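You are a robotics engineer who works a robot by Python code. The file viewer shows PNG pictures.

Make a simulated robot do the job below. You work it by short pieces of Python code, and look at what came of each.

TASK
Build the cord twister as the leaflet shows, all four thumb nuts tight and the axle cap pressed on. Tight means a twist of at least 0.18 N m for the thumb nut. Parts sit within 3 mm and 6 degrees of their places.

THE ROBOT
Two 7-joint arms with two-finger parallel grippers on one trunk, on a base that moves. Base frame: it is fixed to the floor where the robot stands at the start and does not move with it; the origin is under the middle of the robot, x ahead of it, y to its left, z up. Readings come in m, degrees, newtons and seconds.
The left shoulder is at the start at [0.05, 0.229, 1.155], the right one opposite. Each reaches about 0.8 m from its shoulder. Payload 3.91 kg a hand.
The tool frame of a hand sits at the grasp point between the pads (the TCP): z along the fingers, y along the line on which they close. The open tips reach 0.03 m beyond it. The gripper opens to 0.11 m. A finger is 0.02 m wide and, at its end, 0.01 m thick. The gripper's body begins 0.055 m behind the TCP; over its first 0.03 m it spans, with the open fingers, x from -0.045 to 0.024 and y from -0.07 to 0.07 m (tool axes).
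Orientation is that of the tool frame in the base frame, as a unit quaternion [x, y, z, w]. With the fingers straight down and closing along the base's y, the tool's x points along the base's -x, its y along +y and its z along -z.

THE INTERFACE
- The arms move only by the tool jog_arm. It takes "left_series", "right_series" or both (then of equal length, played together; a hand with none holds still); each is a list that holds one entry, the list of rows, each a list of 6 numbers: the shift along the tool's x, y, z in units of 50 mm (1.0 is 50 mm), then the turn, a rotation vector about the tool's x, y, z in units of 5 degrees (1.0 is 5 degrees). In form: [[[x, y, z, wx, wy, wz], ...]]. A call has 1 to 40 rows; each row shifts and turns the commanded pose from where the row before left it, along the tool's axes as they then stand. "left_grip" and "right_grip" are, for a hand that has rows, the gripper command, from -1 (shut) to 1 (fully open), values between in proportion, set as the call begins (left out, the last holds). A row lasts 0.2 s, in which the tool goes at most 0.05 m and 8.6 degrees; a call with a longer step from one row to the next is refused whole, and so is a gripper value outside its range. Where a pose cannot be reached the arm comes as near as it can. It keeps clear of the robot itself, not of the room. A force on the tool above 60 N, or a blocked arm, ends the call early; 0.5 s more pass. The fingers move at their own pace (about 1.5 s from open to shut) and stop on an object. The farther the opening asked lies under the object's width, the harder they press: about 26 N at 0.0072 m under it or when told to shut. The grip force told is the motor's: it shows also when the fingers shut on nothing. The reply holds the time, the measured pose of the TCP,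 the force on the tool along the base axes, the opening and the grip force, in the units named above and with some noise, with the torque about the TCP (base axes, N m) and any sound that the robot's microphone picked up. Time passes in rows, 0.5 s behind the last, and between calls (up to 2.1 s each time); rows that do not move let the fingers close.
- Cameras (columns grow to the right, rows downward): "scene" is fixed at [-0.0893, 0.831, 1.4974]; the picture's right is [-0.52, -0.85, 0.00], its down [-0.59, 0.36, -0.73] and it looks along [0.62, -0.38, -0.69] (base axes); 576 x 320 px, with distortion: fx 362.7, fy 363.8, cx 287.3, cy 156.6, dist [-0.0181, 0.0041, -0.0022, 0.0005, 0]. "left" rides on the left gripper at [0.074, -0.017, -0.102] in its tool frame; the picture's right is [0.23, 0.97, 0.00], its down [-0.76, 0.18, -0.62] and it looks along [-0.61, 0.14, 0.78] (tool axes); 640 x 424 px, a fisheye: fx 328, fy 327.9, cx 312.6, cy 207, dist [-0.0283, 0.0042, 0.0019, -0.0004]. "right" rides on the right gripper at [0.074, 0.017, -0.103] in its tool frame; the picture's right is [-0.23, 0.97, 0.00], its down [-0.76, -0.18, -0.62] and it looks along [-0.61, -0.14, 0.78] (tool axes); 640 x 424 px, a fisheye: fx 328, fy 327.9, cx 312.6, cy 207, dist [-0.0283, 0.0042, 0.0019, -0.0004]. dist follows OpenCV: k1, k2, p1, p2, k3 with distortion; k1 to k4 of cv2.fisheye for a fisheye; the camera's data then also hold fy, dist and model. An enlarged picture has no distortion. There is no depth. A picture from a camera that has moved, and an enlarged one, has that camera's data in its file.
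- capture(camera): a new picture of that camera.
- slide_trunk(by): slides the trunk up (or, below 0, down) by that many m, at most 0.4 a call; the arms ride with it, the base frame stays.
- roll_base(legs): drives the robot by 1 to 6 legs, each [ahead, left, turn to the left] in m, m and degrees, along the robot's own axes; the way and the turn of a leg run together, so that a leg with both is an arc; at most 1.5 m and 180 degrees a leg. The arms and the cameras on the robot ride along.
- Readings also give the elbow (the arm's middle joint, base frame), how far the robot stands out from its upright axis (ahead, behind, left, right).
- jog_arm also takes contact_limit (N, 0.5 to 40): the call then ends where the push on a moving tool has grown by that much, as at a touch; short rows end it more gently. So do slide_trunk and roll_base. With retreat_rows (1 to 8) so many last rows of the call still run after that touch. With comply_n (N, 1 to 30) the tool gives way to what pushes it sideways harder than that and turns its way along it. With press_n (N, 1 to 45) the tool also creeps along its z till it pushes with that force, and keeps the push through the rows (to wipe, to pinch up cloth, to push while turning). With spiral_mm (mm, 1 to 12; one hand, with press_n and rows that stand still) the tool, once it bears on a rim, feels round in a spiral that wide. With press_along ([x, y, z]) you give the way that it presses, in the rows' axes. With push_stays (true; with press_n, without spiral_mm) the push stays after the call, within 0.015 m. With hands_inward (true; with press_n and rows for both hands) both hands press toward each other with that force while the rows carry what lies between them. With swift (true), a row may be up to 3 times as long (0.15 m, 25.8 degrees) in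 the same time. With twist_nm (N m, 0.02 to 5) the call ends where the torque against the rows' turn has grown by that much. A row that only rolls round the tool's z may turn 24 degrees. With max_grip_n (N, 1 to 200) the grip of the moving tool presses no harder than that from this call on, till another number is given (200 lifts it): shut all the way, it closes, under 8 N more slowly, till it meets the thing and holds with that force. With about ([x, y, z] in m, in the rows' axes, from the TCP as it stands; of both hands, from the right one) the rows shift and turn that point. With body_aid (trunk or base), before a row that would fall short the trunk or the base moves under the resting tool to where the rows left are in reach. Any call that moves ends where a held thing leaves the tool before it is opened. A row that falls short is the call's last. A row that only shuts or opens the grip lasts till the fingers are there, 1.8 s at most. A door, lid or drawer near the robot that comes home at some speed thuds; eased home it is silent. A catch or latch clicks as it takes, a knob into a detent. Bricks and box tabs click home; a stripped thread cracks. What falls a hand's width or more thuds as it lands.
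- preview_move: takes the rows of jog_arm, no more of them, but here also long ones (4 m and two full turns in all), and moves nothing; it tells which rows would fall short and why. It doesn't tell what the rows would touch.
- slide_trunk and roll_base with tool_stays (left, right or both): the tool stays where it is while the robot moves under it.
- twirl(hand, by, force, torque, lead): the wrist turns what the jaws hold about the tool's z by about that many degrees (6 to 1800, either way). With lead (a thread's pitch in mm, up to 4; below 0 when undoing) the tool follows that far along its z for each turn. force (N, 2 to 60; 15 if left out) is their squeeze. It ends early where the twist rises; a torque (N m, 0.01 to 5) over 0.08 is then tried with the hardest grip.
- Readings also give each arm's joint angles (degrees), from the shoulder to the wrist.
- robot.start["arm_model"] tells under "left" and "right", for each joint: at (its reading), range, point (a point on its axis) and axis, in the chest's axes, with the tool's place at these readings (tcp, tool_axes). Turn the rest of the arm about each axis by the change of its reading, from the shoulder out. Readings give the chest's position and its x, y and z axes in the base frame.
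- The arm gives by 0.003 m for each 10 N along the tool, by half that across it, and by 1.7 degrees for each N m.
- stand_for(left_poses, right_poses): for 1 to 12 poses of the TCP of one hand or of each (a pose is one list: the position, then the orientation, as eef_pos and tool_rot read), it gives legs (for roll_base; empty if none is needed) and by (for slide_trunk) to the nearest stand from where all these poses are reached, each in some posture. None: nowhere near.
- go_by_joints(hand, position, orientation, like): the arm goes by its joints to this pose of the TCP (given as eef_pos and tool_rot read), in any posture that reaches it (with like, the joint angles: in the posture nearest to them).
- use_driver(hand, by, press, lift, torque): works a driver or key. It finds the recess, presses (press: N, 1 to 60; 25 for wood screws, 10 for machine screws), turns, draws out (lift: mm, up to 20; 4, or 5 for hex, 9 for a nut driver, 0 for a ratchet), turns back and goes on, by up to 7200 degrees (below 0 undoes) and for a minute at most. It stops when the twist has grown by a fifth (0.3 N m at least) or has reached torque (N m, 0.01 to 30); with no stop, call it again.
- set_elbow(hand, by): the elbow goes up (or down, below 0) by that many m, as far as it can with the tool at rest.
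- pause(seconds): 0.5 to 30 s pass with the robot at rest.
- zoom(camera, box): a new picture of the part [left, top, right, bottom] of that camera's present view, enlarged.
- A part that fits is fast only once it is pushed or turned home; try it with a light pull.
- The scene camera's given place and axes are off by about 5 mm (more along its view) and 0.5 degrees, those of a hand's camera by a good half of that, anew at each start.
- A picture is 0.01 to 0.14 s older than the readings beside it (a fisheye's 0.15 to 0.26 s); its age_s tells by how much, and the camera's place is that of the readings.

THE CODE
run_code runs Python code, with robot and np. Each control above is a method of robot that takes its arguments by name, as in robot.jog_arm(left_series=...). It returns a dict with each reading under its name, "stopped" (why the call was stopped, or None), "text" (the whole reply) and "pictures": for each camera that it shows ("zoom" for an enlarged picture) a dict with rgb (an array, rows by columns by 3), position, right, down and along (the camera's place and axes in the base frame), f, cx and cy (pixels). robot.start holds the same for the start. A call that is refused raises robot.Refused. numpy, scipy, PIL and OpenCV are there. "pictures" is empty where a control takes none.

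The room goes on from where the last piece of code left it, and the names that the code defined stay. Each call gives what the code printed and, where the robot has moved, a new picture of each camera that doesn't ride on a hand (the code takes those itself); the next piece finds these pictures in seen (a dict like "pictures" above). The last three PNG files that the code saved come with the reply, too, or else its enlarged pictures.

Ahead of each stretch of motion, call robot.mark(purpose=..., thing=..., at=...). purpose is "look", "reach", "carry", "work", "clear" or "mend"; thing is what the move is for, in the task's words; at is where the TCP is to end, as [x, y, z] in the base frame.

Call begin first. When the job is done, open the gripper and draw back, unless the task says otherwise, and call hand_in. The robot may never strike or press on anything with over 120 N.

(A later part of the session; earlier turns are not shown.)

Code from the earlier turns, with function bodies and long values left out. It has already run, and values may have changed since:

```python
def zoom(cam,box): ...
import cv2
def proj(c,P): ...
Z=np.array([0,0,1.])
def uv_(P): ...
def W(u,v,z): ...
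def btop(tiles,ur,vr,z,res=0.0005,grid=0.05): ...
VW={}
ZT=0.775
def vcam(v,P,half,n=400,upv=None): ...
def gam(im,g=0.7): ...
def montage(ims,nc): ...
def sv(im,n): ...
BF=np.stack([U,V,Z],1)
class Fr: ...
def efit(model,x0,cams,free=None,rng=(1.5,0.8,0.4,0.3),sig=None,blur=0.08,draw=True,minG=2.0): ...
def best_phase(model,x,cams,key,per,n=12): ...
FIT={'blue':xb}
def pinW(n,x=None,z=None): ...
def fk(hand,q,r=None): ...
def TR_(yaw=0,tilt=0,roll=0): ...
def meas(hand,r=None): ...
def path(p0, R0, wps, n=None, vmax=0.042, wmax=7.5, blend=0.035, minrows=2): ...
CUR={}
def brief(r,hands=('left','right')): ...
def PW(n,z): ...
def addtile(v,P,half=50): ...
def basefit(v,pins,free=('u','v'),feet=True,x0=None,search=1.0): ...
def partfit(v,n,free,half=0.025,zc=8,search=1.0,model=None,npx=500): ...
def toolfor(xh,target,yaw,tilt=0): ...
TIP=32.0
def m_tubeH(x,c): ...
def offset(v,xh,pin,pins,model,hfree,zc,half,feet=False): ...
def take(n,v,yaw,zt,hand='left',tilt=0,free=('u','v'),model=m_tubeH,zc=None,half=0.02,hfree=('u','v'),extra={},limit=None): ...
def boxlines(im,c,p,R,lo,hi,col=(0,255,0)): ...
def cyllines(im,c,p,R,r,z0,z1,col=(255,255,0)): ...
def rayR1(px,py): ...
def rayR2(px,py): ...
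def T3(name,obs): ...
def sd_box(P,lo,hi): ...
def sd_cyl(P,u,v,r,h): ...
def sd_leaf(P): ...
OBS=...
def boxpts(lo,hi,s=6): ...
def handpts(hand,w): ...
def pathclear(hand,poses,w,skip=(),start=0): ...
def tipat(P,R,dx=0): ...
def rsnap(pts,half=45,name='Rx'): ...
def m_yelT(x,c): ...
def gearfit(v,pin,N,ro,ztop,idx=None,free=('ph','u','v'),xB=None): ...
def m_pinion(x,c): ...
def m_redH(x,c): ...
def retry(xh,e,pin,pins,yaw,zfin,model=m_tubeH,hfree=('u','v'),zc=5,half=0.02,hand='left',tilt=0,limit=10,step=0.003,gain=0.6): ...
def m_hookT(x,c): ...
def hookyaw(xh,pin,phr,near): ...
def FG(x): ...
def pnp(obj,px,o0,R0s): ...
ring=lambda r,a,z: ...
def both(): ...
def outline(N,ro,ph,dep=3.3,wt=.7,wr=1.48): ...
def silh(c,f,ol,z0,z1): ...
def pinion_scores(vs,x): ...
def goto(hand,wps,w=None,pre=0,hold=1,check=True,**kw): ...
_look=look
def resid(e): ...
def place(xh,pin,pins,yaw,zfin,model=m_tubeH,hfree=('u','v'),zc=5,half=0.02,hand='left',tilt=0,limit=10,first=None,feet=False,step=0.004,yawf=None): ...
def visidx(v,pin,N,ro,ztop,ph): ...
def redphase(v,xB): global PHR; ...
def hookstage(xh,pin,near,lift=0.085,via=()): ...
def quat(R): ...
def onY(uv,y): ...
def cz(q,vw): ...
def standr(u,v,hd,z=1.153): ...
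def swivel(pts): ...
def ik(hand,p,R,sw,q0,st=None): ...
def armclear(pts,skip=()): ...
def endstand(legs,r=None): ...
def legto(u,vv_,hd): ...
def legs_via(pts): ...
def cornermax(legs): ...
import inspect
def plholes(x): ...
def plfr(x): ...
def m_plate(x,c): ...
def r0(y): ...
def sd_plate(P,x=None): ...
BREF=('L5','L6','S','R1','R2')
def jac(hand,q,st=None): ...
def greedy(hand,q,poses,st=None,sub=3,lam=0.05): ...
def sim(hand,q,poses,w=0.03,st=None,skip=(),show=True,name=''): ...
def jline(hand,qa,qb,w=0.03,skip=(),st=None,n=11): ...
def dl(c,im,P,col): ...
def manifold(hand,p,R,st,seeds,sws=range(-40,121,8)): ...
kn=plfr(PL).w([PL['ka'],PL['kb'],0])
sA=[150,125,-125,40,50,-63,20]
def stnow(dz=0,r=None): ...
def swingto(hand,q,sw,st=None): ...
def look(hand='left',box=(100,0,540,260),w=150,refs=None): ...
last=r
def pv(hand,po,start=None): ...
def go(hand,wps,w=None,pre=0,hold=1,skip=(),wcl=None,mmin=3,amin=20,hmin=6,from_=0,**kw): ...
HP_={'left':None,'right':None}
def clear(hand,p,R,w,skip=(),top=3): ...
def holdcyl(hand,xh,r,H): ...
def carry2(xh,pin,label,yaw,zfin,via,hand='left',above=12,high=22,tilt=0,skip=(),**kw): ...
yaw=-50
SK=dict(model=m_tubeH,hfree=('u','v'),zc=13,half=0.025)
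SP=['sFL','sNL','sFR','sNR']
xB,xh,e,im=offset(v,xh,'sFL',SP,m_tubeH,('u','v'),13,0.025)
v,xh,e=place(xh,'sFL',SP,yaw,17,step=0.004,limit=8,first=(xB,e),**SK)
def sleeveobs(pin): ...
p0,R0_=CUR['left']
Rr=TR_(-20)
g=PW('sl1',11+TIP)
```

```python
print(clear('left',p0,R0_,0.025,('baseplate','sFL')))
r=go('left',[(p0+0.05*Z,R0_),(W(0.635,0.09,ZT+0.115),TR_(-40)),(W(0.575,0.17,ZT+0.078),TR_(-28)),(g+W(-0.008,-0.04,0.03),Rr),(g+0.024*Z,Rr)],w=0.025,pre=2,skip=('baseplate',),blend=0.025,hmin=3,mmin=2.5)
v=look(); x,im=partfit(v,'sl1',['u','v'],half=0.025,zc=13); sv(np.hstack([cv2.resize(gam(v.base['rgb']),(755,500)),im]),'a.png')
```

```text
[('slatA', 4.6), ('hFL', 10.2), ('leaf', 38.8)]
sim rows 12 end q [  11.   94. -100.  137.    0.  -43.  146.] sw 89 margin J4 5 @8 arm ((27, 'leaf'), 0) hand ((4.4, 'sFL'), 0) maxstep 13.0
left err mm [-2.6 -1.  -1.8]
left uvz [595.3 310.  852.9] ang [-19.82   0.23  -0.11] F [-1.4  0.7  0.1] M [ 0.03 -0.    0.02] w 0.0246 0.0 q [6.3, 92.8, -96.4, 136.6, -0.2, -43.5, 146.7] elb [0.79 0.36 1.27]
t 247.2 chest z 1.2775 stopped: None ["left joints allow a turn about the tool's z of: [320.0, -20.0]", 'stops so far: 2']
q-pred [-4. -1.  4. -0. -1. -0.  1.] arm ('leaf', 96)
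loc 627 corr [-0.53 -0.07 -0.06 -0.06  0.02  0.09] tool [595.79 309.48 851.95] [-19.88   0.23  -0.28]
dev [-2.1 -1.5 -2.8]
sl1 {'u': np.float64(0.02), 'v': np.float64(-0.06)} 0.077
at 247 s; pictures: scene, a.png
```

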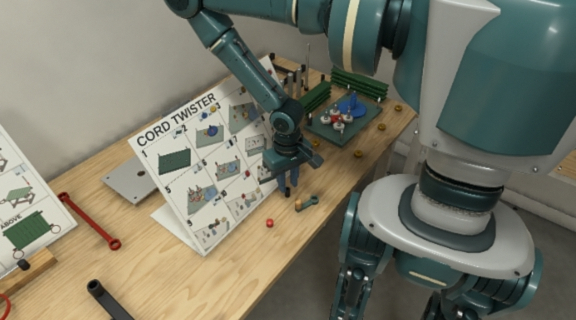

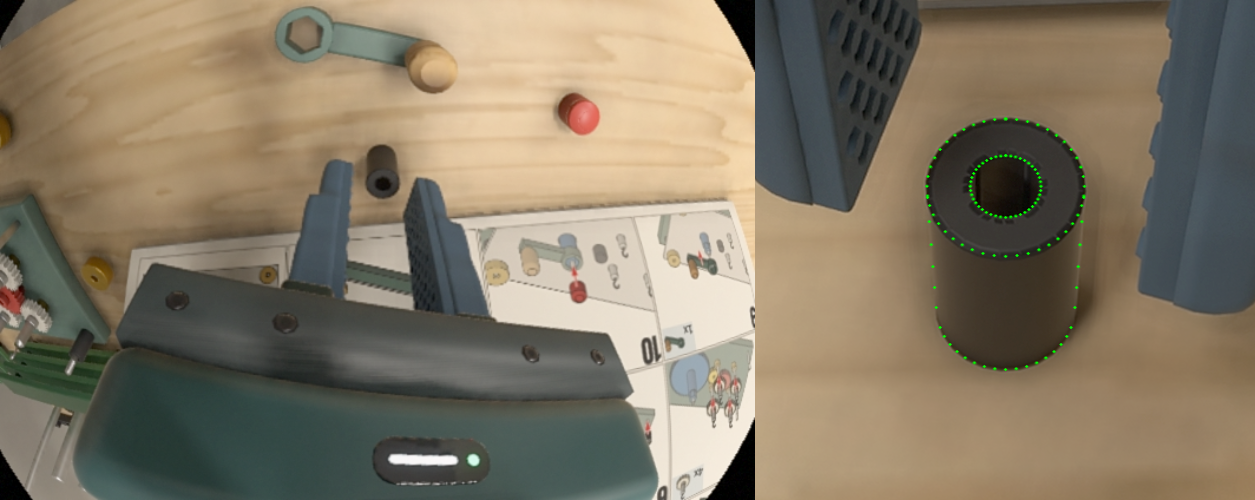

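```python
v.name='L9'; VW['L9']=v
for P in (PW('crank',10),W(0.547,0.333,ZT+0.025),PW('cap',6)): addtile(v,P,45)
v,xh,im0=take('sl1',v,-20,11,zc=13,half=0.025); del OBS['sl1']; holdcyl('left',xh,7.4,26)
assert 0.012<last['left_gripper_width']<0.015 and xh['_rms']<0.12
p0,R0_=CUR['left']; yaw=-35
r=carry2(xh,'sNL','black sleeve',yaw,18,[(p0+0.02*Z,R0_),(W(0.585,0.19,ZT+0.076),TR_(-27)),(W(0.59,0.11,ZT+0.115),TR_(yaw))],high=12,mmin=2.5)
v=look(); xB,xh,e,im=offset(v,xh,'sNL',SP,m_tubeH,('u','v'),13,0.025)
sv(np.hstack([cv2.resize(gam(v.base['rgb']),(680,450)),im0]),'b.png'); sv(im,'a.png')
```

```text
sl1 {'u': np.float64(0.02), 'v': np.float64(-0.06)} 0.077
F [-0.1, 0.3, 0.6] None
left uvz [597.6 311.1 829.8] ang [-19.82  -0.23   0.11] F [-0.7 -0.2  0.4] M [-0.02 -0.01 -0.02] w 0.0123 26.4 q [6.0, 88.8, -96.3, 132.2, -0.6, -43.6, 147.5] elb [0.78 0.35 1.25]
t 249.0 chest z 1.2775 stopped: None ["left joints allow a turn about the tool's z of: [320.0, -20.0]", 'stops so far: 2']
loc 481 corr [-0.32  1.7  -0.9   0.03  0.03  0.09] tool [598.74 311.45 828.6 ] [-19.85  -0.29   0.09]
dev [ 2.   1.3 -0.9]
expected in hand [ -0.8   -0.83 -40.9 ]
{'u': -0.47, 'v': 0.22, 'r': 7.37, 'H': 25.92, 'rh': 3.3, 'z0': -40.9, 'ta': 0.0, 'tb': 0.0, '_hand': 1.0, '_rms': 0.05}
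sim rows 10 end q [ 37.  71. -72. 126.  57. -74.  99.] sw 2 margin J4 7 @2 arm ((69, 'leaf'), 9) hand ((26.8, 'leaf'), 0) maxstep 11.0
left err mm [-2.4 -1.2  1.2]
left uvz [587.7  57.6 902.9] ang [-35.21   0.21  -0.14] F [ 0.4 -0.5 -0.3] M [ 0.   -0.02 -0.03] w 0.0124 26.5 q [40.0, 71.0, -75.4, 126.8, 57.0, -73.4, 100.1] elb [0.78 0.27 1.19]
t 251.5 chest z 1.2756 stopped: None ["left joints allow a turn about the tool's z of: [280.0, -70.0]", 'stops so far: 2']
q-pred [ 3.  0. -4.  0.  0.  1.  1.] arm ('leaf', 70)
loc 672 corr [ 0.84  1.03  0.33  0.07  0.   -0.03] tool [589.07  58.14 902.53] [-35.25   0.03  -0.2 ]
dev [-1.  -0.6  0.8]
no pins seen
in hand {'u': -0.41, 'v': 0.23} bottom-pin [-1.03 -0.69 12.83]
at 252 s; pictures: scene, b.png, a.png
```

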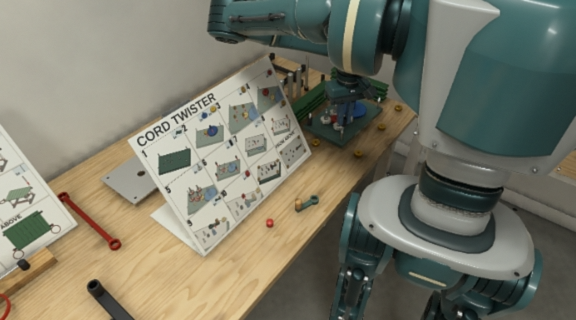

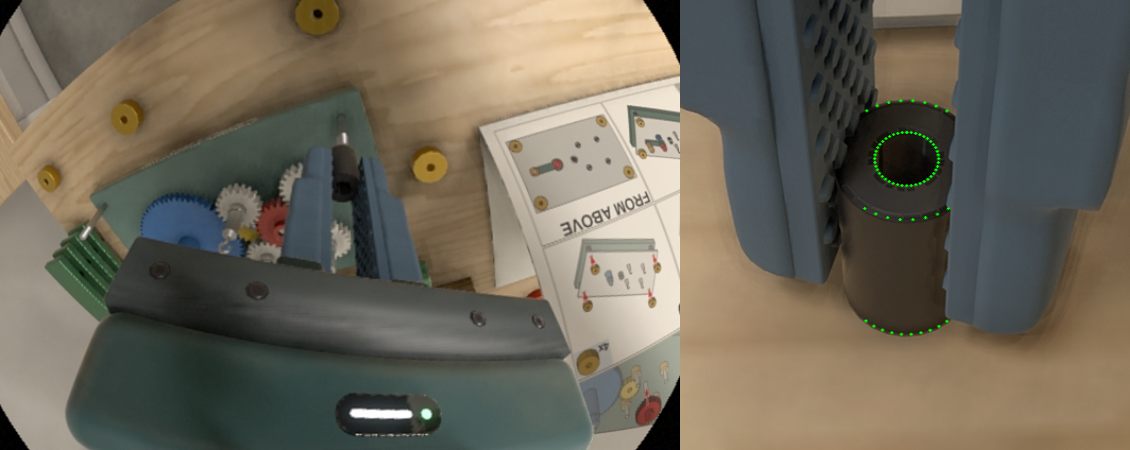

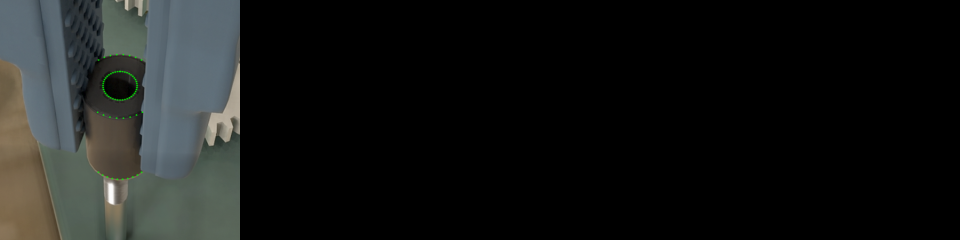

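```python
v,xh,e=place(xh,'sNL',SP,yaw,17,step=0.004,limit=8,first=(xB,e),**SK)
```

```text
loc 611 corr [ 0.22  0.09  0.68  0.04 -0.02 -0.  ] tool [588.35  59.24 892.81] [-35.23   0.02  -0.16]
dev [-1.1  0.9  0.1]
no pins seen
in hand {'u': -0.42, 'v': 0.22} bottom-pin [-1.74  0.42  3.1 ]
left err mm [-2.  -0.3 44.4]
left uvz [587.1  58.6 890. ] ang [-34.74  -0.08   0.35] F [-0.7  0.2  0. ] M [ 0.02 -0.03  0.  ] w 0.0124 26.3 q [38.8, 69.6, -76.0, 125.2, 55.3, -72.9, 100.9] elb [0.78 0.27 1.18]
t 253.6 chest z 1.2755 stopped: stopped in row 3 (left hand): the force on the tool changed by as much as was asked; the commanded pose now lies on the row's line, as far along as the tool got ["left joints allow a turn about the tool's z of: [280.0, -70.0]", 'stops so far: 2', "stopped in row 3 (left hand): the force on the tool changed by as much as was asked; the commanded pose now lies on the row's line, as far along as the tool got"]
loc 574 corr [-0.38  0.96  0.07  0.1   0.02  0.06] tool [588.08  58.31 889.74] [-34.72  -0.05   0.31]
dev [ 1.  -0.3 -0.3]
no pins seen
in hand {'u': -0.42, 'v': 0.21} bottom-pin [-1.78 -0.27  0.03]
bottom above bench 61.14
at 254 s; pictures: scene, a.png
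```

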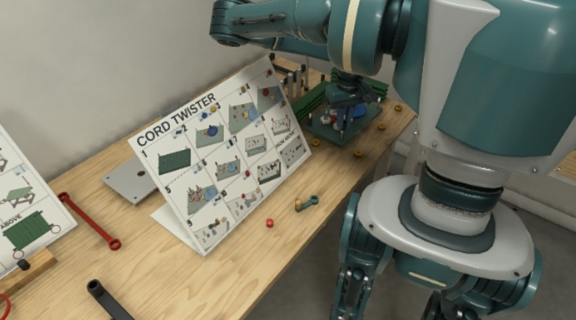

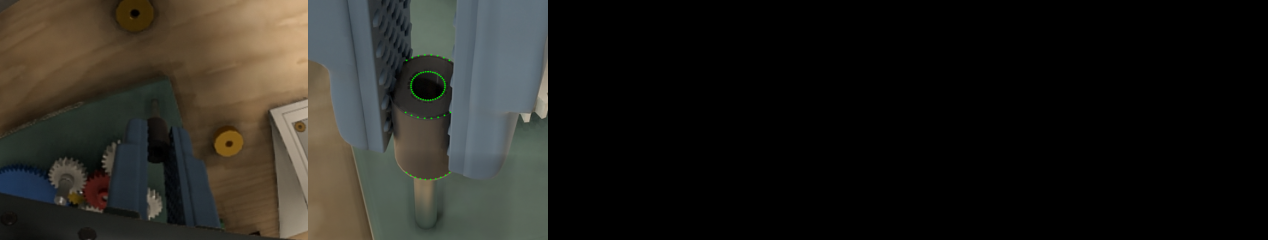

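```python
v,xh,e=retry(xh,e,'sNL',SP,yaw,17,limit=8,gain=0.85,step=0.004,**SK)
```

```text
left err mm [ 0.9 -0.6  1.4]
left uvz [590.5  57.9 847. ] ang [-35.21   0.1   -0.13] F [ 0.3 -0.3  0.9] M [-0.03 -0.06 -0.05] w 0.0124 26.5 q [35.0, 66.5, -77.7, 118.8, 51.1, -67.5, 99.3] elb [0.77 0.26 1.16]
t 256.5 chest z 1.2757 stopped: None ["left joints allow a turn about the tool's z of: [280.0, -80.0]", 'stops so far: 2']
loc 375 corr [-0.4   0.98  1.48  0.09 -0.04  0.03] tool [590.33  58.54 848.36] [-35.17   0.08  -0.11]
dev [0.7 0.  2.8]
no pins seen
in hand {'u': -0.44, 'v': 0.17} bottom-pin [  0.18  -0.24 -41.35]
bottom above bench 19.76
at 257 s; pictures: scene, a.png
```

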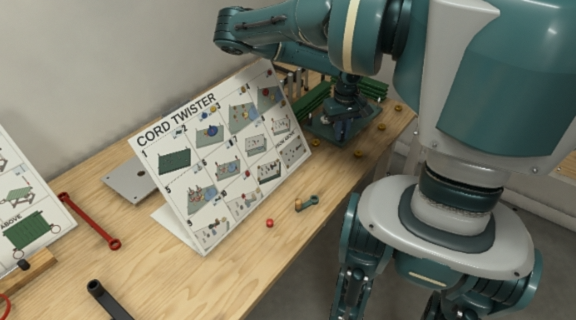

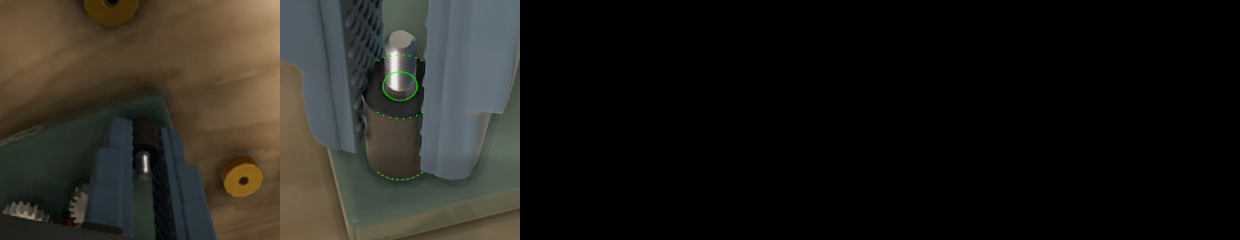

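```python
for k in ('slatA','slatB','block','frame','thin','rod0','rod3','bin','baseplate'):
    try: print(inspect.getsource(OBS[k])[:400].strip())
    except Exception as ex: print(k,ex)
sv(gam(btop(VW['L5'].T()+VW['R2'].T()[:0],(0.72,0.98),(-0.30,0.0),ZT,res=0.0004)),'a.png')
sv(gam(btop(VW['R2'].T(),(0.66,0.98),(-0.30,0.0),ZT,res=0.0004)),'b.png')
```

```text
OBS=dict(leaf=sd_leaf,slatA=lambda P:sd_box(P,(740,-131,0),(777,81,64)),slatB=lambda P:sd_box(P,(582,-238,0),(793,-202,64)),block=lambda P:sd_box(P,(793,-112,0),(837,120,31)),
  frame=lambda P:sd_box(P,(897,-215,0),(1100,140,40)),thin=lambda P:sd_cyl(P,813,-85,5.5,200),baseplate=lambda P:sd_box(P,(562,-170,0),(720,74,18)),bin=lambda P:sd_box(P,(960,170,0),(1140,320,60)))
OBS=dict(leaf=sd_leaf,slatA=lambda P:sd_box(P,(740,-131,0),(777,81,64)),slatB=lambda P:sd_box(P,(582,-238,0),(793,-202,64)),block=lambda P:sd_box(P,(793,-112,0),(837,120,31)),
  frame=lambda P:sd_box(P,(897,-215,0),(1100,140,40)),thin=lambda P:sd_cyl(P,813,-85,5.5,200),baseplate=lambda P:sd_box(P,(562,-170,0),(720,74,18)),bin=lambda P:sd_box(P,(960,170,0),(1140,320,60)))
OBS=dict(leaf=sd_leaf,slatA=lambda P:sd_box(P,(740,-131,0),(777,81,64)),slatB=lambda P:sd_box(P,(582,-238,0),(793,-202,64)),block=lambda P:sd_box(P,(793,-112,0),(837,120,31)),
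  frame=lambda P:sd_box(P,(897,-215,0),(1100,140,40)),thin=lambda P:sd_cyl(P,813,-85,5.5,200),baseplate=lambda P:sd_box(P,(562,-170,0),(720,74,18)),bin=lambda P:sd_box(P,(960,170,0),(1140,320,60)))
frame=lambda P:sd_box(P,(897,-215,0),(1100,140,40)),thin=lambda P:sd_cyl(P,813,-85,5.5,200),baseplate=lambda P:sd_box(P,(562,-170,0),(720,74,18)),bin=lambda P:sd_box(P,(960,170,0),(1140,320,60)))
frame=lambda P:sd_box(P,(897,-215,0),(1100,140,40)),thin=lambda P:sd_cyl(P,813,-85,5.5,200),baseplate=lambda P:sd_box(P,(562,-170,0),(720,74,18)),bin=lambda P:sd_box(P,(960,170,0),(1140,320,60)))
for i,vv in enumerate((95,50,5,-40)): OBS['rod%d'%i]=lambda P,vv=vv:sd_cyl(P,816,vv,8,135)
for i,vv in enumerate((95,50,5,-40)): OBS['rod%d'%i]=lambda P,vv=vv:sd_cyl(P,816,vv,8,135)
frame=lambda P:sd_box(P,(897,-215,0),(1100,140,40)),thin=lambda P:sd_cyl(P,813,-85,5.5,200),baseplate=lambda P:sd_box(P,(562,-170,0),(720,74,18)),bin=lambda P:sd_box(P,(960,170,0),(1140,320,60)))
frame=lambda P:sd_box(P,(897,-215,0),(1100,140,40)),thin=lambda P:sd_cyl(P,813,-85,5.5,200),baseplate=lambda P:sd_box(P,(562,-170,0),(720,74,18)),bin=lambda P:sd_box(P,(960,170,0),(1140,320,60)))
at 257 s; pictures: a.png, b.png
```

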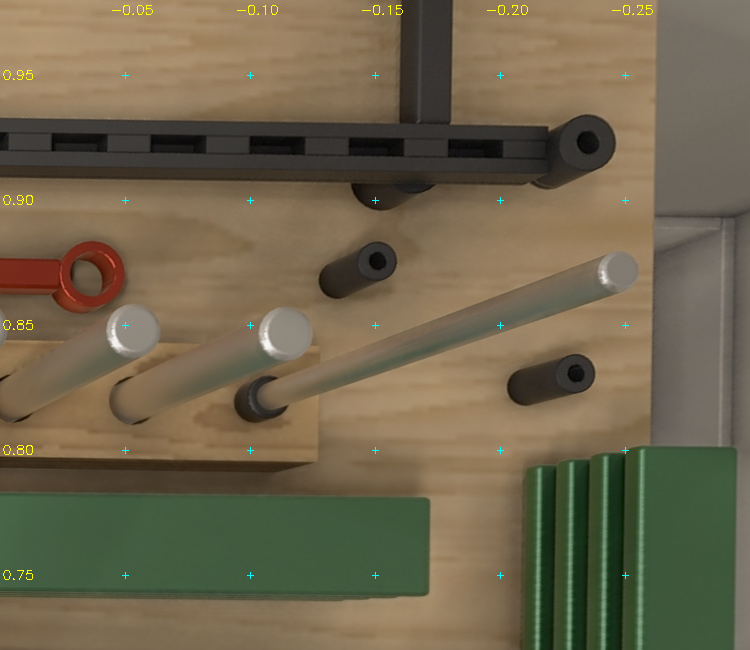

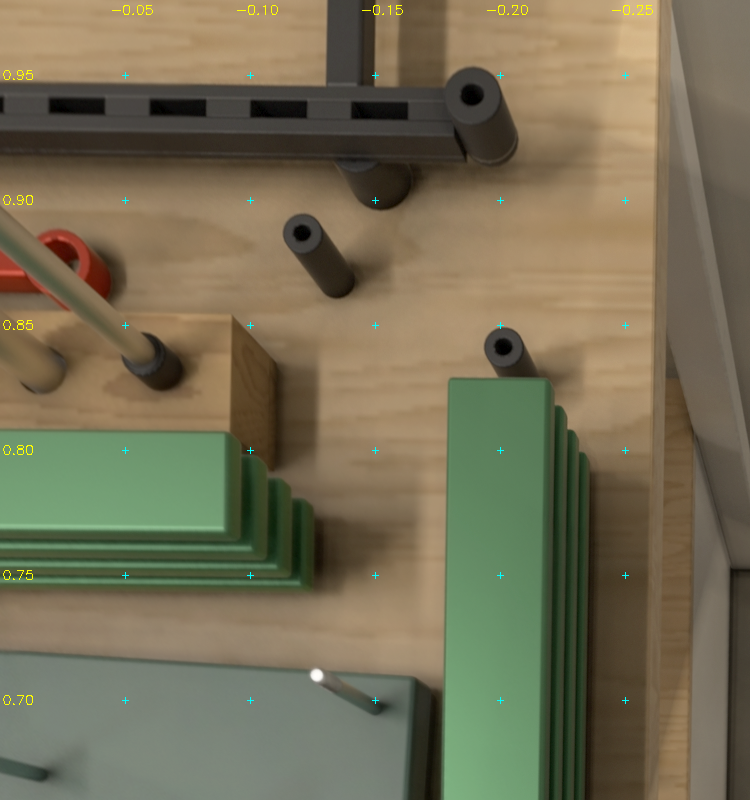

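```python
sleeveobs('sNL'); HP_['left']=None
OBS['sl3']=lambda P: sd_cyl(P,825.4,-209.9,7.4,26); OBS['sl4']=lambda P: sd_cyl(P,868.1,-134.6,7.4,26)
for n in ('sl4','sl3'):
    res_=[]
    for yw in range(-90,61,15):
        row=[]
        for tl in (8,0,-8):
            Rr=TR_(yw,tl); row.append(clear('left',tipat(PW(n,12),Rr)[0],Rr,0.027,(n,),1)[0])
        print(n,yw,row)
pts=fk('left',last['left_joint angles'])[2]; print([ (uv_(p)*1e3).round(0) for p in pts],np.linalg.norm(pts[3]-pts[1]),np.linalg.norm(pts[5]-pts[3]))
sB=[45,60,-70,80,70,-70,60]
for vv_ in (0.2,0.14,0.08):
    st=standr(0.247,vv_,-76.7,1.277)
    for n,yw,tl in (('sl4',0,0),('sl3',-40,0)):
        Rr=TR_(yw,tl); o=manifold('left',tipat(PW(n,12),Rr)[0],Rr,st,[sB],range(-15,61,15)); print(vv_,n,[(a[0],round(a[2]),a[4]) for a in o],o[1][1].round(0) if len(o)>1 else None)
    for z in (1.277,1.17):
        st=standr(0.247,vv_,-76.7,z); Rr=TR_(10,0); o=manifold('left',tipat(kn+0.0015*Z,Rr)[0],Rr,st,[sA],range(0,91,15)); print(vv_,z,'plate',[(a[0],round(a[2]),a[3],a[4]) for a in o],o[-3][1].round(0) if len(o)>2 else None)
```

```text
sl4 -90 [('frame', -0.6), ('frame', -0.6), ('frame', -0.6)]
sl4 -75 [('thin', -5.1), ('thin', -5.1), ('rod3', -5.2)]
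sl4 -60 [('thin', -5.4), ('thin', -3.1), ('rod3', -5.1)]
sl4 -45 [('thin', -2.9), ('thin', -3.3), ('thin', -1.6)]
sl4 -30 [('frame', 1.4), ('frame', 4.7), ('thin', -3.3)]
sl4 -15 [('frame', 6.8), ('frame', 10.7), ('thin', -2.8)]
sl4 0 [('frame', 13.8), ('frame', 17.9), ('thin', 2.3)]
sl4 15 [('frame', 6.8), ('frame', 10.7), ('thin', -2.3)]
sl4 30 [('frame', 1.4), ('frame', 4.7), ('thin', 6.0)]
sl4 45 [('frame', -2.0), ('frame', 0.3), ('frame', 2.7)]
sl4 60 [('frame', -3.7), ('frame', -2.1), ('frame', -0.4)]
sl3 -90 [('slatB', 2.9), ('slatB', 2.9), ('thin', -2.7)]
sl3 -75 [('slatB', 1.9), ('slatB', 1.0), ('slatB', -0.2)]
sl3 -60 [('slatB', 3.1), ('slatB', 1.3), ('slatB', -2.2)]
sl3 -45 [('slatB', 6.2), ('slatB', 3.7), ('slatB', -1.2)]
sl3 -30 [('slatB', 11.1), ('slatB', 8.1), ('slatB', 2.0)]
sl3 -15 [('slatB', 16.1), ('slatB', 14.1), ('slatB', 6.9)]
sl3 0 [('slatB', 22.0), ('slatB', 21.4), ('slatB', 13.8)]
sl3 15 [('slatB', 18.9), ('slatB', 18.3), ('slatB', 10.8)]
sl3 30 [('slatB', 13.7), ('slatB', 13.2), ('slatB', 5.9)]
sl3 45 [('slatB', 8.2), ('slatB', 6.4), ('slatB', 0.1)]
sl3 60 [('slatB', 3.1), ('slatB', 1.3), ('slatB', -2.2)]
[array([ 419.,  267., 1276.]), array([ 482.,  282., 1276.]), array([ 570.,  281., 1245.]), array([ 770.,  263., 1162.]), array([ 722.,  192., 1114.]), array([ 590.,   57., 1037.]), array([590.,  57., 982.])] 0.31069113364942913 0.30067303425235975
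0.2 sl4 [(-15, 43, 14), (0, 46, 19), (15, 46, 22), (30, 39, 25), (45, 18, 27), (60, 0, 28)] [ 47.  53. -64.  48.  78. -66.  68.]
0.2 sl3 [(-15, 31, 39), (0, 31, 43), (15, 31, 48), (30, 31, 53), (45, 18, 58), (60, 2, 61)] [ 58.  40. -76.  33.  82. -66.  29.]
0.2 1.277 plate [(0, 15, 2, 0), (15, 9, 3, 12), (30, -1, 3, 23), (45, -11, 3, 34), (60, -23, 3, 42), (75, -37, 3, 49), (90, -54, 3, 54)] [ 109.  116. -170.   39.  143.  -49.   -5.]
0.2 1.17 plate [(0, 11, 2, -32), (15, 14, 2, -13), (30, 17, 2, 6), (45, 19, 3, 22), (60, 14, 3, 36), (75, 4, 5, 46), (90, -16, 5, 53)] [  70.  121. -133.   58.  141.  -50.    0.]
0.14 sl4 [(-15, 41, 14), (0, 49, 20), (15, 56, 24), (30, 41, 28), (45, 15, 30), (60, -6, 31)] [ 30.  62. -49.  63.  74. -66.  71.]
0.14 sl3 [(-15, 42, 30), (0, 49, 39), (15, 55, 48), (30, 35, 57), (45, 14, 64), (60, -4, 70)] [ 47.  54. -67.  57.  76. -66.  38.]
0.14 1.277 plate [] None
0.14 1.17 plate [(0, 13, 2, -31), (15, 15, 2, -17), (30, 18, 2, -3), (45, 12, 3, 9), (60, 3, 3, 20), (75, -5, 3, 28), (90, -16, 5, 34)] [  81.  121. -144.   43.  145.  -57.  -11.]
0.08 sl4 [(-15, 40, 12), (0, 48, 19), (15, 57, 25), (30, 52, 29), (45, 12, 31), (60, -12, 32)] [  6.  66. -25.  74.  71. -67.  71.]
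0.08 sl3 [(-15, 40, 27), (0, 48, 38), (15, 57, 50), (30, 36, 60), (45, 10, 69), (60, -9, 75)] [ 31.  62. -52.  71.  72. -67.  41.]
0.08 1.277 plate [] None
0.08 1.17 plate [] None
at 257 s; pictures: none, as the robot has not moved
```

```python
for vv_ in (0.21,0.225,0.24):
    st=standr(0.247,vv_,-76.7,1.277)
    for n,yw,tl in (('sl4',0,0),('sl3',0,0),('sl3',0,-6)):
        Rr=TR_(yw,tl); o=manifold('left',tipat(PW(n,13),Rr)[0],Rr,st,[sB],range(-15,46,15)); print(vv_,n,tl,[(a[0],round(a[2]),a[4]) for a in o],o[1][1].round(0) if len(o)>1 else None)
    for z in (1.19,1.16,1.13):
        st=standr(0.247,vv_,-76.7,z); Rr=TR_(90.9,0); o=manifold('left',tipat(kn+0.0015*Z,Rr)[0],Rr,st,[[70,121,-133,58,141,-50,80]],range(45,81,8)); print(vv_,z,'plate',[(a[0],round(a[2]),a[3],a[4]) for a in o],o[2][1].round(0) if len(o)>2 else None)
st=standr(0.247,0.279,-76.7,1.17); o=manifold('left',tipat(kn+0.0015*Z,Rr)[0],Rr,st,[[70,121,-133,58,141,-50,80]],range(45,81,8)); print([(a[0],round(a[2]),a[3],a[4]) for a in o])
print(last['chest position'],uv_(np.array(last['chest position'])),last['robot x, y, heading'])
```

```text
0.21 sl4 0 [(-15, 43, 15), (0, 43, 19), (15, 43, 23), (30, 39, 25), (45, 19, 27)] [ 49.  51. -66.  45.  79. -66.  67.]
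0.21 sl3 0 [(-15, 25, 43), (0, 25, 46), (15, 25, 49), (30, 25, 53), (45, 19, 57)] [ 59.  36. -77.  27.  84. -66.  66.]
0.21 sl3 -6 [(-15, 36, 43), (0, 36, 47), (15, 36, 52), (30, 34, 57), (45, 17, 62)] [ 58.  40. -77.  38.  75. -64.  77.]
0.21 1.19 plate [(45, 15, 3, 27), (53, 13, 3, 35), (61, 10, 3, 41), (69, 8, 3, 47), (77, 2, 5, 51)] [  73.  119. -137.   58.  142.  -48.   82.]
0.21 1.16 plate [(45, 21, 2, 22), (53, 20, 3, 30), (61, 18, 3, 37), (69, 12, 5, 43), (77, 2, 5, 48)] [  65.  121. -129.   61.  142.  -50.   83.]
0.21 1.13 plate [(45, 19, 2, 16), (53, 21, 2, 25), (61, 21, 5, 32), (69, 12, 5, 38), (77, 1, 5, 44)] [  59.  123. -123.   64.  143.  -52.   83.]
0.225 sl4 0 [(-15, 37, 15), (0, 37, 19), (15, 37, 22), (30, 37, 24), (45, 20, 26)] [ 52.  48. -69.  39.  81. -66.  65.]
0.225 sl3 0 [] None
0.225 sl3 -6 [(-15, 27, 47), (0, 27, 50), (15, 27, 53), (30, 27, 57), (45, 18, 60)] [ 60.  35. -79.  29.  77. -64.  73.]
0.225 1.19 plate [(45, 17, 3, 30), (53, 14, 3, 37), (61, 12, 3, 44), (69, 11, 3, 49), (77, 2, 5, 54)] [  70.  118. -135.   61.  141.  -47.   85.]
0.225 1.16 plate [(45, 22, 2, 25), (53, 21, 3, 33), (61, 20, 3, 40), (69, 13, 5, 46), (77, 2, 5, 51)] [  63.  121. -127.   64.  141.  -49.   85.]
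0.225 1.13 plate [(45, 20, 2, 19), (53, 22, 2, 27), (61, 22, 5, 35), (69, 12, 5, 41), (77, 2, 5, 46)] [  56.  123. -121.   67.  142.  -50.   85.]
0.24 sl4 0 [(-15, 30, 15), (0, 30, 18), (15, 30, 20), (30, 30, 22), (45, 21, 24)] [ 55.  44. -72.  32.  83. -66.  62.]
0.24 sl3 0 [] None
0.24 sl3 -6 [(-15, 6, 59), (0, 6, 59), (15, 6, 59), (30, 6, 59), (45, 6, 59)] [  66.   23. -124.    8.  125.  -60.   61.]
0.24 1.19 plate [(45, 18, 3, 32), (53, 16, 3, 40), (61, 15, 3, 46), (69, 14, 5, 52), (77, 3, 5, 57)] [  68.  118. -132.   63.  140.  -46.   88.]
0.24 1.16 plate [(45, 22, 2, 27), (53, 23, 3, 35), (61, 22, 3, 42), (69, 13, 5, 48), (77, 3, 5, 53)] [  60.  120. -125.   66.  140.  -47.   88.]
0.24 1.13 plate [(45, 20, 2, 21), (53, 22, 2, 30), (61, 23, 5, 37), (69, 13, 5, 43), (77, 2, 5, 49)] [  54.  123. -119.   69.  141.  -49.   88.]
[(45, 25, 2, 34), (53, 26, 3, 42), (61, 26, 5, 49), (69, 15, 5, 55), (77, 4, 5, 60)]
[0.1252, 0.3505, 1.2757] [0.2474 0.2781 1.2757] [0.123, 0.3516, -54.8]
at 257 s; pictures: none, as the robot has not moved
```

```python
p0,R0_=CUR['left']; pu=W(0.615,0.035,ZT+0.15)
robot.mark(purpose='clear',thing='black sleeve',at=pu.tolist())
r=go('left',[(p0+0.06*Z,R0_),(pu,TR_(-22))],w=0.027,pre=2,hold=0,skip=('baseplate',),blend=0.02,hmin=3)
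leg=legto(0.246,0.213,-76.8); print(leg,cornermax([leg]))
robot.mark(purpose='reach',thing='black sleeve',at=PW('sl4',12+TIP).tolist())
r=robot.roll_base(legs=[leg]); last=r; brief(r); print(r['robot x, y, heading'],uv_(np.array(r['chest position'])))
CUR['left']=meas('left',r); CUR['right']=meas('right',r)
v=look(); sv(cv2.resize(gam(v.base['rgb']),(960,636)),'a.png')
```

```text
sim rows 6 end q [ 43.  73. -70. 125.  65. -77. 107.] sw 1 margin J4 17 @2 arm ((49, 'leaf'), 0) hand ((5.9, 'sNL'), 0) maxstep 4.0
left err mm [ 0.1 -0.1 -1.2]
left uvz [615.1  34.9 936.5] ang [-21.77   0.23   0.12] F [-0.7 -0.1  0.5] M [ 0.04 -0.01  0.02] w 0.0271 0.1 q [42.3, 72.9, -68.8, 124.5, 65.0, -77.4, 106.7] elb [0.78 0.28 1.2 ]
t 258.7 chest z 1.2756 stopped: None ["left joints allow a turn about the tool's z of: [280.0, -60.0]", 'stops so far: 2']
q-pred [-1. -0.  1. -1. -0. -0. -0.] arm ('leaf', 83)
[0.06520897910098485, -0.015043279420153039, 0.0] [np.float64(0.44), np.float64(0.44), np.float64(0.44), np.float64(0.44), np.float64(0.44), np.float64(0.44), np.float64(0.44)]
left uvz [615.4 -30.9 935.5] ang [-21.89   0.11   0.  ] F [1.1 1.4 0. ] M [-0.   -0.01 -0.01] w 0.0271 0.1 q [42.2, 72.9, -68.8, 124.6, 64.9, -77.3, 106.7] elb [0.78 0.21 1.2 ]
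right uvz [ 227.9 -205.4 1234. ] ang [-88.08  -0.32  -0.07] F [-0.7 -0.2 -0.3] M [-0.   -0.01  0.03] w 0.0296 0.0 q [108.0, 34.8, -84.1, 105.7, -71.4, 101.2, -95.2] elb [-0.06 -0.17  1.36]
t 260.2 chest z 1.2758 stopped: None ['stops so far: 2']
[0.1515, 0.2907, -54.8] [0.2485 0.2133 1.2758]
loc 576 corr [-0.04 -0.41 -0.36  0.11 -0.   -0.06] tool [615.84 -31.47 935.29] [-22.     0.16   0.12]
dev [ 0.4 -0.6 -0.2]
at 260 s; pictures: scene, a.png
```

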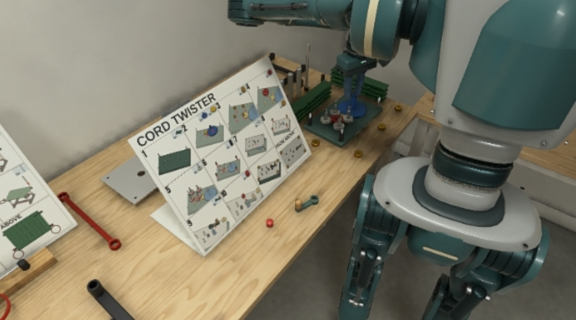

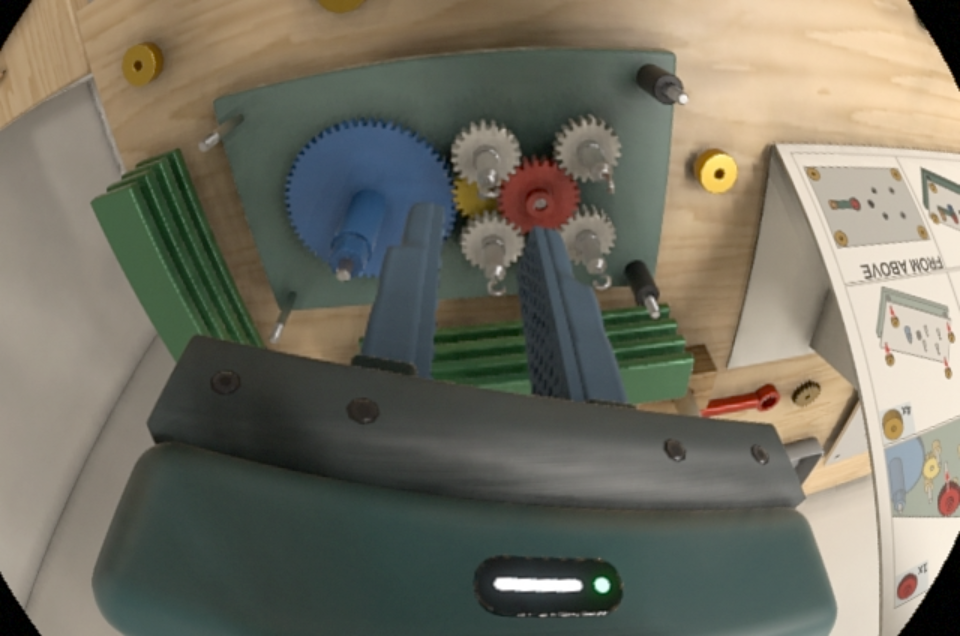

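```python
v.name='L10'; VW['L10']=v
for n in ('hFL','hFR','hNL','hNR','blue','sFL','sNL','sFR','sNR'): addtile(v,pinW(n,z=55),40)
xB,ims=basefit(v,['sFL','sNL','sFR','sNR'],('u','v','yaw'),feet=False)
hk=[]
for vw in (VW['L8'],v):
    for n in ('hFL','hFR','hNL','hNR'):
        c=vcam(vw,pinW(n,z=56),0.028,400); im=gam(c['rgb']).copy()
        f=Fr(pinW(n,z=0),BF)
        for z in (61,72,79):
            for q in proj(c,f.circ(c['position'],6,z)[0]): cv2.circle(im,(int(q[0]),int(q[1])),0,(0,255,0),-1)
        hk.append(im)
sv(montage(hk,4),'a.png')
for vw,ns in ((VW['L8'],('hFL','hFR','hNL','hNR')),):
    for n in ns:
        b=uv_(pinW(n))*1e3; c=vcam(vw,pinW(n,z=36),0.022,400); x=dict(u=b[0],v=b[1],z0=28,ro=16.32,t=7.95,ph=0,_cmin=-0.3); x['ph']=best_phase(m_hookT,x,[c],'ph',18)
        x,im=efit(m_hookT,x,[c],free=('z0','ph'),rng=(1,.6,.4,.3)); print(n,round(x['z0'],2),round(x['_rms'],3))
Rr=TR_(0); g=PW('sl4',12+TIP); p0,R0_=CUR['left']
for via in ([(W(0.72,-0.16,ZT+0.17),TR_(-5)),(W(0.82,-0.19,ZT+0.15),Rr),(W(0.868,-0.15,ZT+0.115),Rr)],[(W(0.75,-0.12,ZT+0.26),Rr),(W(0.868,-0.14,ZT+0.24),Rr)]):
    po=path(p0,R0_,via+[(g+0.05*Z,Rr),(g,Rr)],blend=0.03); sim('left',last['left_joint angles'],po,0.027,skip=('sl4',))
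    print([ (armclear(a[2],('wall',))[1],clear('left',*p_,0.027,('sl4',),1)[0]) for a,p_ in zip(greedy('left',last['left_joint angles'],po),po)])
```

```text
base {'u': np.float64(-0.09), 'v': np.float64(0.05), 'yaw': np.float64(0.02)} 0.046
hFL 27.35 0.083
hFR 27.39 0.054
hNL 27.19 0.044
hNR 27.47 0.051
 rows 13 end q [ 48.  51. -63.  44.  77. -67.  67.] sw -3 margin J4 21 @0 arm ((17, 'thin'), 12) hand ((17.9, 'frame'), 12) maxstep 11.0
[(82, ('blue', 33.3)), (81, ('blue', 28.2)), (78, ('blue', 33.4)), (74, ('blue', 49.2)), (70, ('thin', 70.2)), (70, ('thin', 47.9)), (70, ('thin', 32.8)), (73, ('thin', 34.7)), (68, ('thin', 20.7)), (60, ('thin', 25.1)), (44, ('frame', 18.8)), (24, ('frame', 18.3)), (17, ('frame', 17.9))]
 rows 15 end q [ 48.  50. -62.  44.  76. -67.  67.] sw -3 margin J4 20 @0 arm ((17, 'thin'), 14) hand ((17.9, 'frame'), 14) maxstep 10.0
[(85, ('blue', 37.4)), (92, ('blue', 44.0)), (101, ('blue', 65.6)), (106, ('blue', 94.9)), (108, ('thin', 73.8)), (109, ('thin', 51.0)), (108, ('thin', 26.8)), (105, ('thin', 24.5)), (100, ('thin', 42.7)), (89, ('thin', 44.6)), (76, ('thin', 27.9)), (61, ('thin', 25.7)), (44, ('frame', 18.9)), (24, ('frame', 18.4)), (17, ('frame', 17.9))]
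at 260 s; pictures: a.png
```

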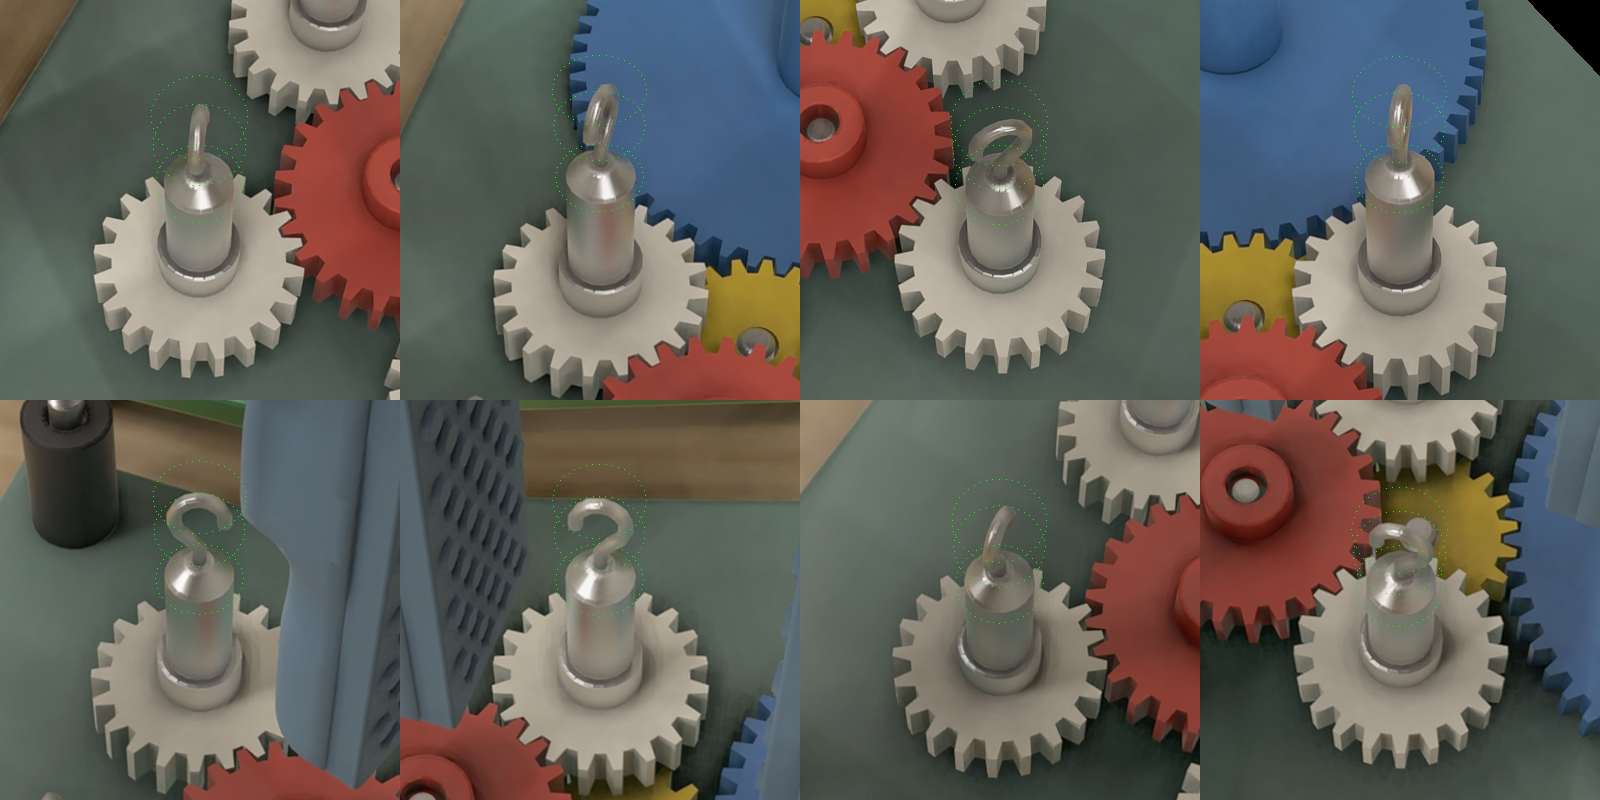

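```python
g=PW('sl4',13+TIP); Rr=TR_(0)
r=go('left',[(W(0.72,-0.16,ZT+0.17),TR_(-5)),(W(0.82,-0.20,ZT+0.15),Rr),(W(0.866,-0.155,ZT+0.115),Rr),(g+0.045*Z,Rr),(g+0.022*Z,Rr)],skip=('sl4',),blend=0.03,hmin=12)
v=look(); x,im=partfit(v,'sl4',['u','v'],half=0.025,zc=13); sv(np.hstack([cv2.resize(gam(v.base['rgb']),(755,500)),im]),'a.png')
sv(gam(zoom('scene',[250,0,410,90])['rgb']),'b.png')
```

```text
sim rows 12 end q [ 49.  54. -62.  50.  76. -70.  69.] sw -3 margin J4 21 @0 arm ((36, 'thin'), 11) hand ((18.4, 'frame'), 11) maxstep 12.0
left err mm [-0.3  0.7  0.6]
left uvz [ 867.7 -133.9  855.3] ang [ 0.01  0.25 -0.07] F [ 0.1 -0.8 -0.3] M [-0.02  0.01 -0.01] w 0.0271 0.0 q [48.2, 54.1, -61.2, 50.6, 76.1, -70.4, 69.5] elb [0.75 0.12 1.15]
t 263.1 chest z 1.275 stopped: None ["left joints allow a turn about the tool's z of: [240.0, -100.0]", 'stops so far: 2']
q-pred [-1.  0.  1.  1. -0. -1.  0.] arm ('thin', 37)
loc 165 corr [ 0.39 -0.73 -0.49 -0.03  0.01  0.09] tool [ 868.24 -133.6   855.84] [-0.03  0.28 -0.02]
dev [0.2 1.  1.1]
sl4 {'u': np.float64(-0.51), 'v': np.float64(-0.12)} 0.084
at 263 s; pictures: scene, a.png, b.png
```

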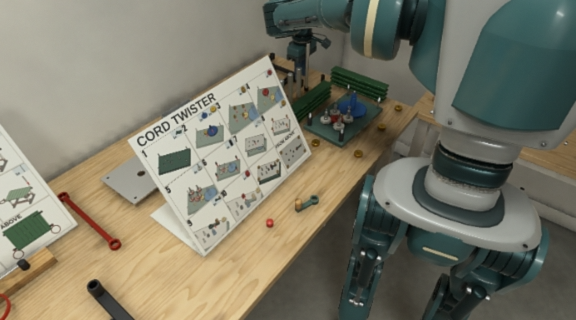

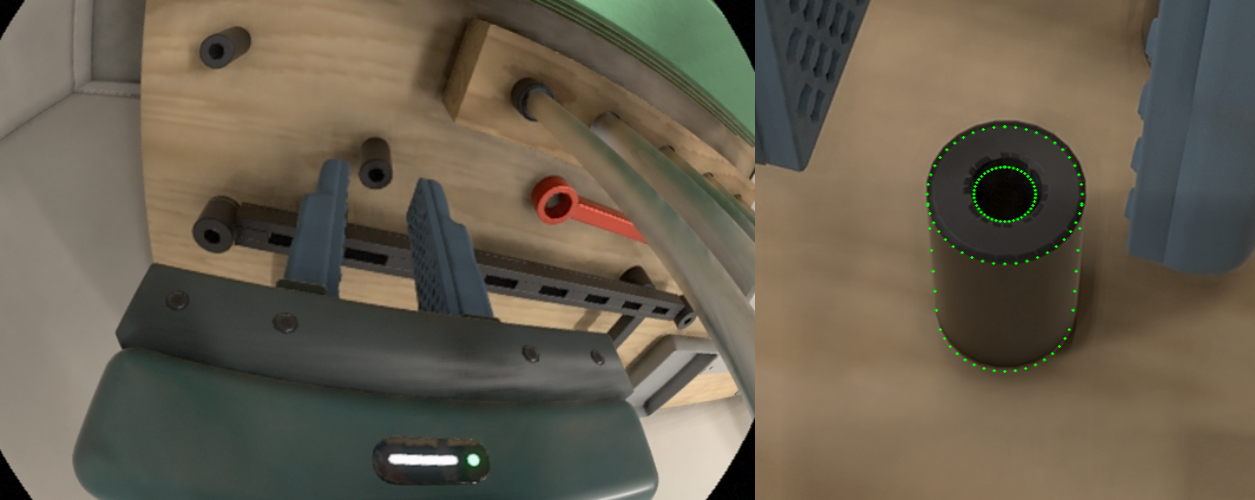

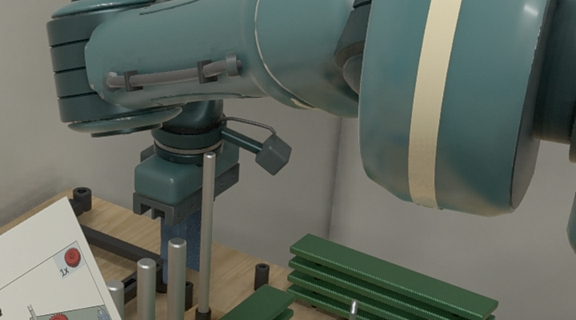

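```python
for n in ('sl4','sl3'):
    FIT[n].update(r=7.36,rh=3.3,H=26.0); x,im=partfit(v,n,['u','v'],half=0.025,zc=13,search=1.5); FIT[n]=x
v.name='L11'; VW['L11']=v
def look(hand='left',box=(100,0,540,260),w=150,refs=None):
    if refs is None:
        b=uv_(CUR[hand][0]); refs=BREF if b[0]>0.86 and b[1]>0.2 else ('L5','L11','R1','R2') if b[0]>0.78 and b[1]<-0.1 else ('L0','L1','R1','R2','L5')
    return _look(hand,box,w,refs)
v,xh,im0=take('sl4',v,0,13,zc=13,half=0.025); del OBS['sl4']; holdcyl('left',xh,7.4,26); print([l for l in last['text'].split('\n') if 'leant' in l])
sv(np.hstack([cv2.resize(gam(v.base['rgb']),(680,450)),im0]),'a.png')
```

```text
sl4 {'u': np.float64(-0.02), 'v': np.float64(-0.09)} 0.055
sl3 {'u': np.float64(-0.01), 'v': np.float64(-0.07)} 0.075
sl4 {'u': np.float64(-0.0), 'v': np.float64(0.01)} 0.05
F [0.5, -0.5, -0.4] None
left uvz [ 866.7 -134.   832.3] ang [ 0.01 -0.27  0.18] F [-0.1  0.6 -0.6] M [0.   0.01 0.01] w 0.0136 26.0 q [47.6, 50.7, -61.3, 45.2, 75.3, -68.1, 67.4] elb [0.74 0.11 1.14]
t 265.1 chest z 1.275 stopped: None ["left joints allow a turn about the tool's z of: [240.0, -100.0]", 'stops so far: 2']
loc 268 corr [ 0.5  -0.16 -0.1   0.01 -0.05 -0.03] tool [ 868.29 -135.53  832.99] [-0.04 -0.25  0.23]
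dev [ 0.1 -1.4 -0.4]
expected in hand [ -0.44   0.67 -45.29]
{'u': -0.25, 'v': 0.22, 'r': 7.36, 'H': 26.0, 'rh': 3.3, 'z0': -45.29, 'ta': 0.0, 'tb': 0.0, '_hand': 1.0, '_rms': 0.04}
[]
at 265 s; pictures: scene, a.png
```

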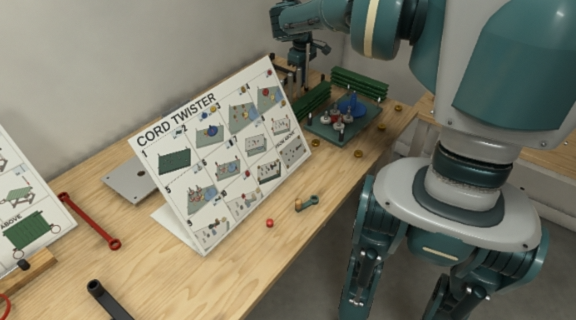

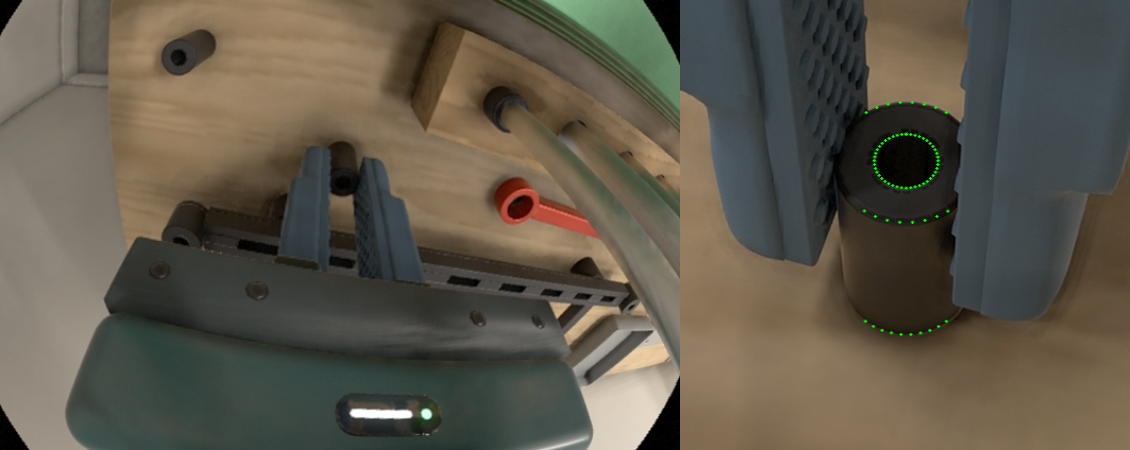

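```python
p0,R0_=CUR['left']; yaw=0; HELD=(8,19,47)
r=carry2(xh,'sFR','black sleeve',yaw,18,[(p0+0.05*Z,R0_),(W(0.86,-0.18,ZT+0.135),TR_(0)),(W(0.77,-0.185,ZT+0.145),TR_(0))],high=14,hmin=12,amin=15)
v=look(); xB,xh,e,im=offset(v,xh,'sFR',SP,m_tubeH,('u','v'),13,0.025)
sv(cv2.resize(gam(v.base['rgb']),(680,450)),'b.png'); sv(im,'a.png')
```

```text
sim rows 10 end q [ 48.  56. -64.  88.  68. -80. 106.] sw -8 margin J6 33 @6 arm ((25, 'thin'), 0) hand ((18.1, 'frame'), 0) maxstep 9.0
left err mm [-1.6  0.7 -0.3]
left uvz [ 690.8 -157.8  905.8] ang [ 0.01  0.07 -0.34] F [ 0.  -0.2  0.4] M [-0.01 -0.02  0.  ] w 0.0136 25.6 q [48.8, 56.0, -64.9, 88.7, 68.3, -79.1, 106.4] elb [0.76 0.13 1.16]
t 267.7 chest z 1.2764 stopped: None ["left joints allow a turn about the tool's z of: [280.0, -70.0]", 'stops so far: 2']
q-pred [ 0.  0. -1.  0.  0.  1.  0.] arm ('leaf', 50)
few matches 4
dev [-0.8 -0.2 -0.4]
no pins seen
in hand {'u': -0.29, 'v': 0.25} bottom-pin [-0.91 -0.4  11.57]
at 268 s; pictures: scene, b.png, a.png
```

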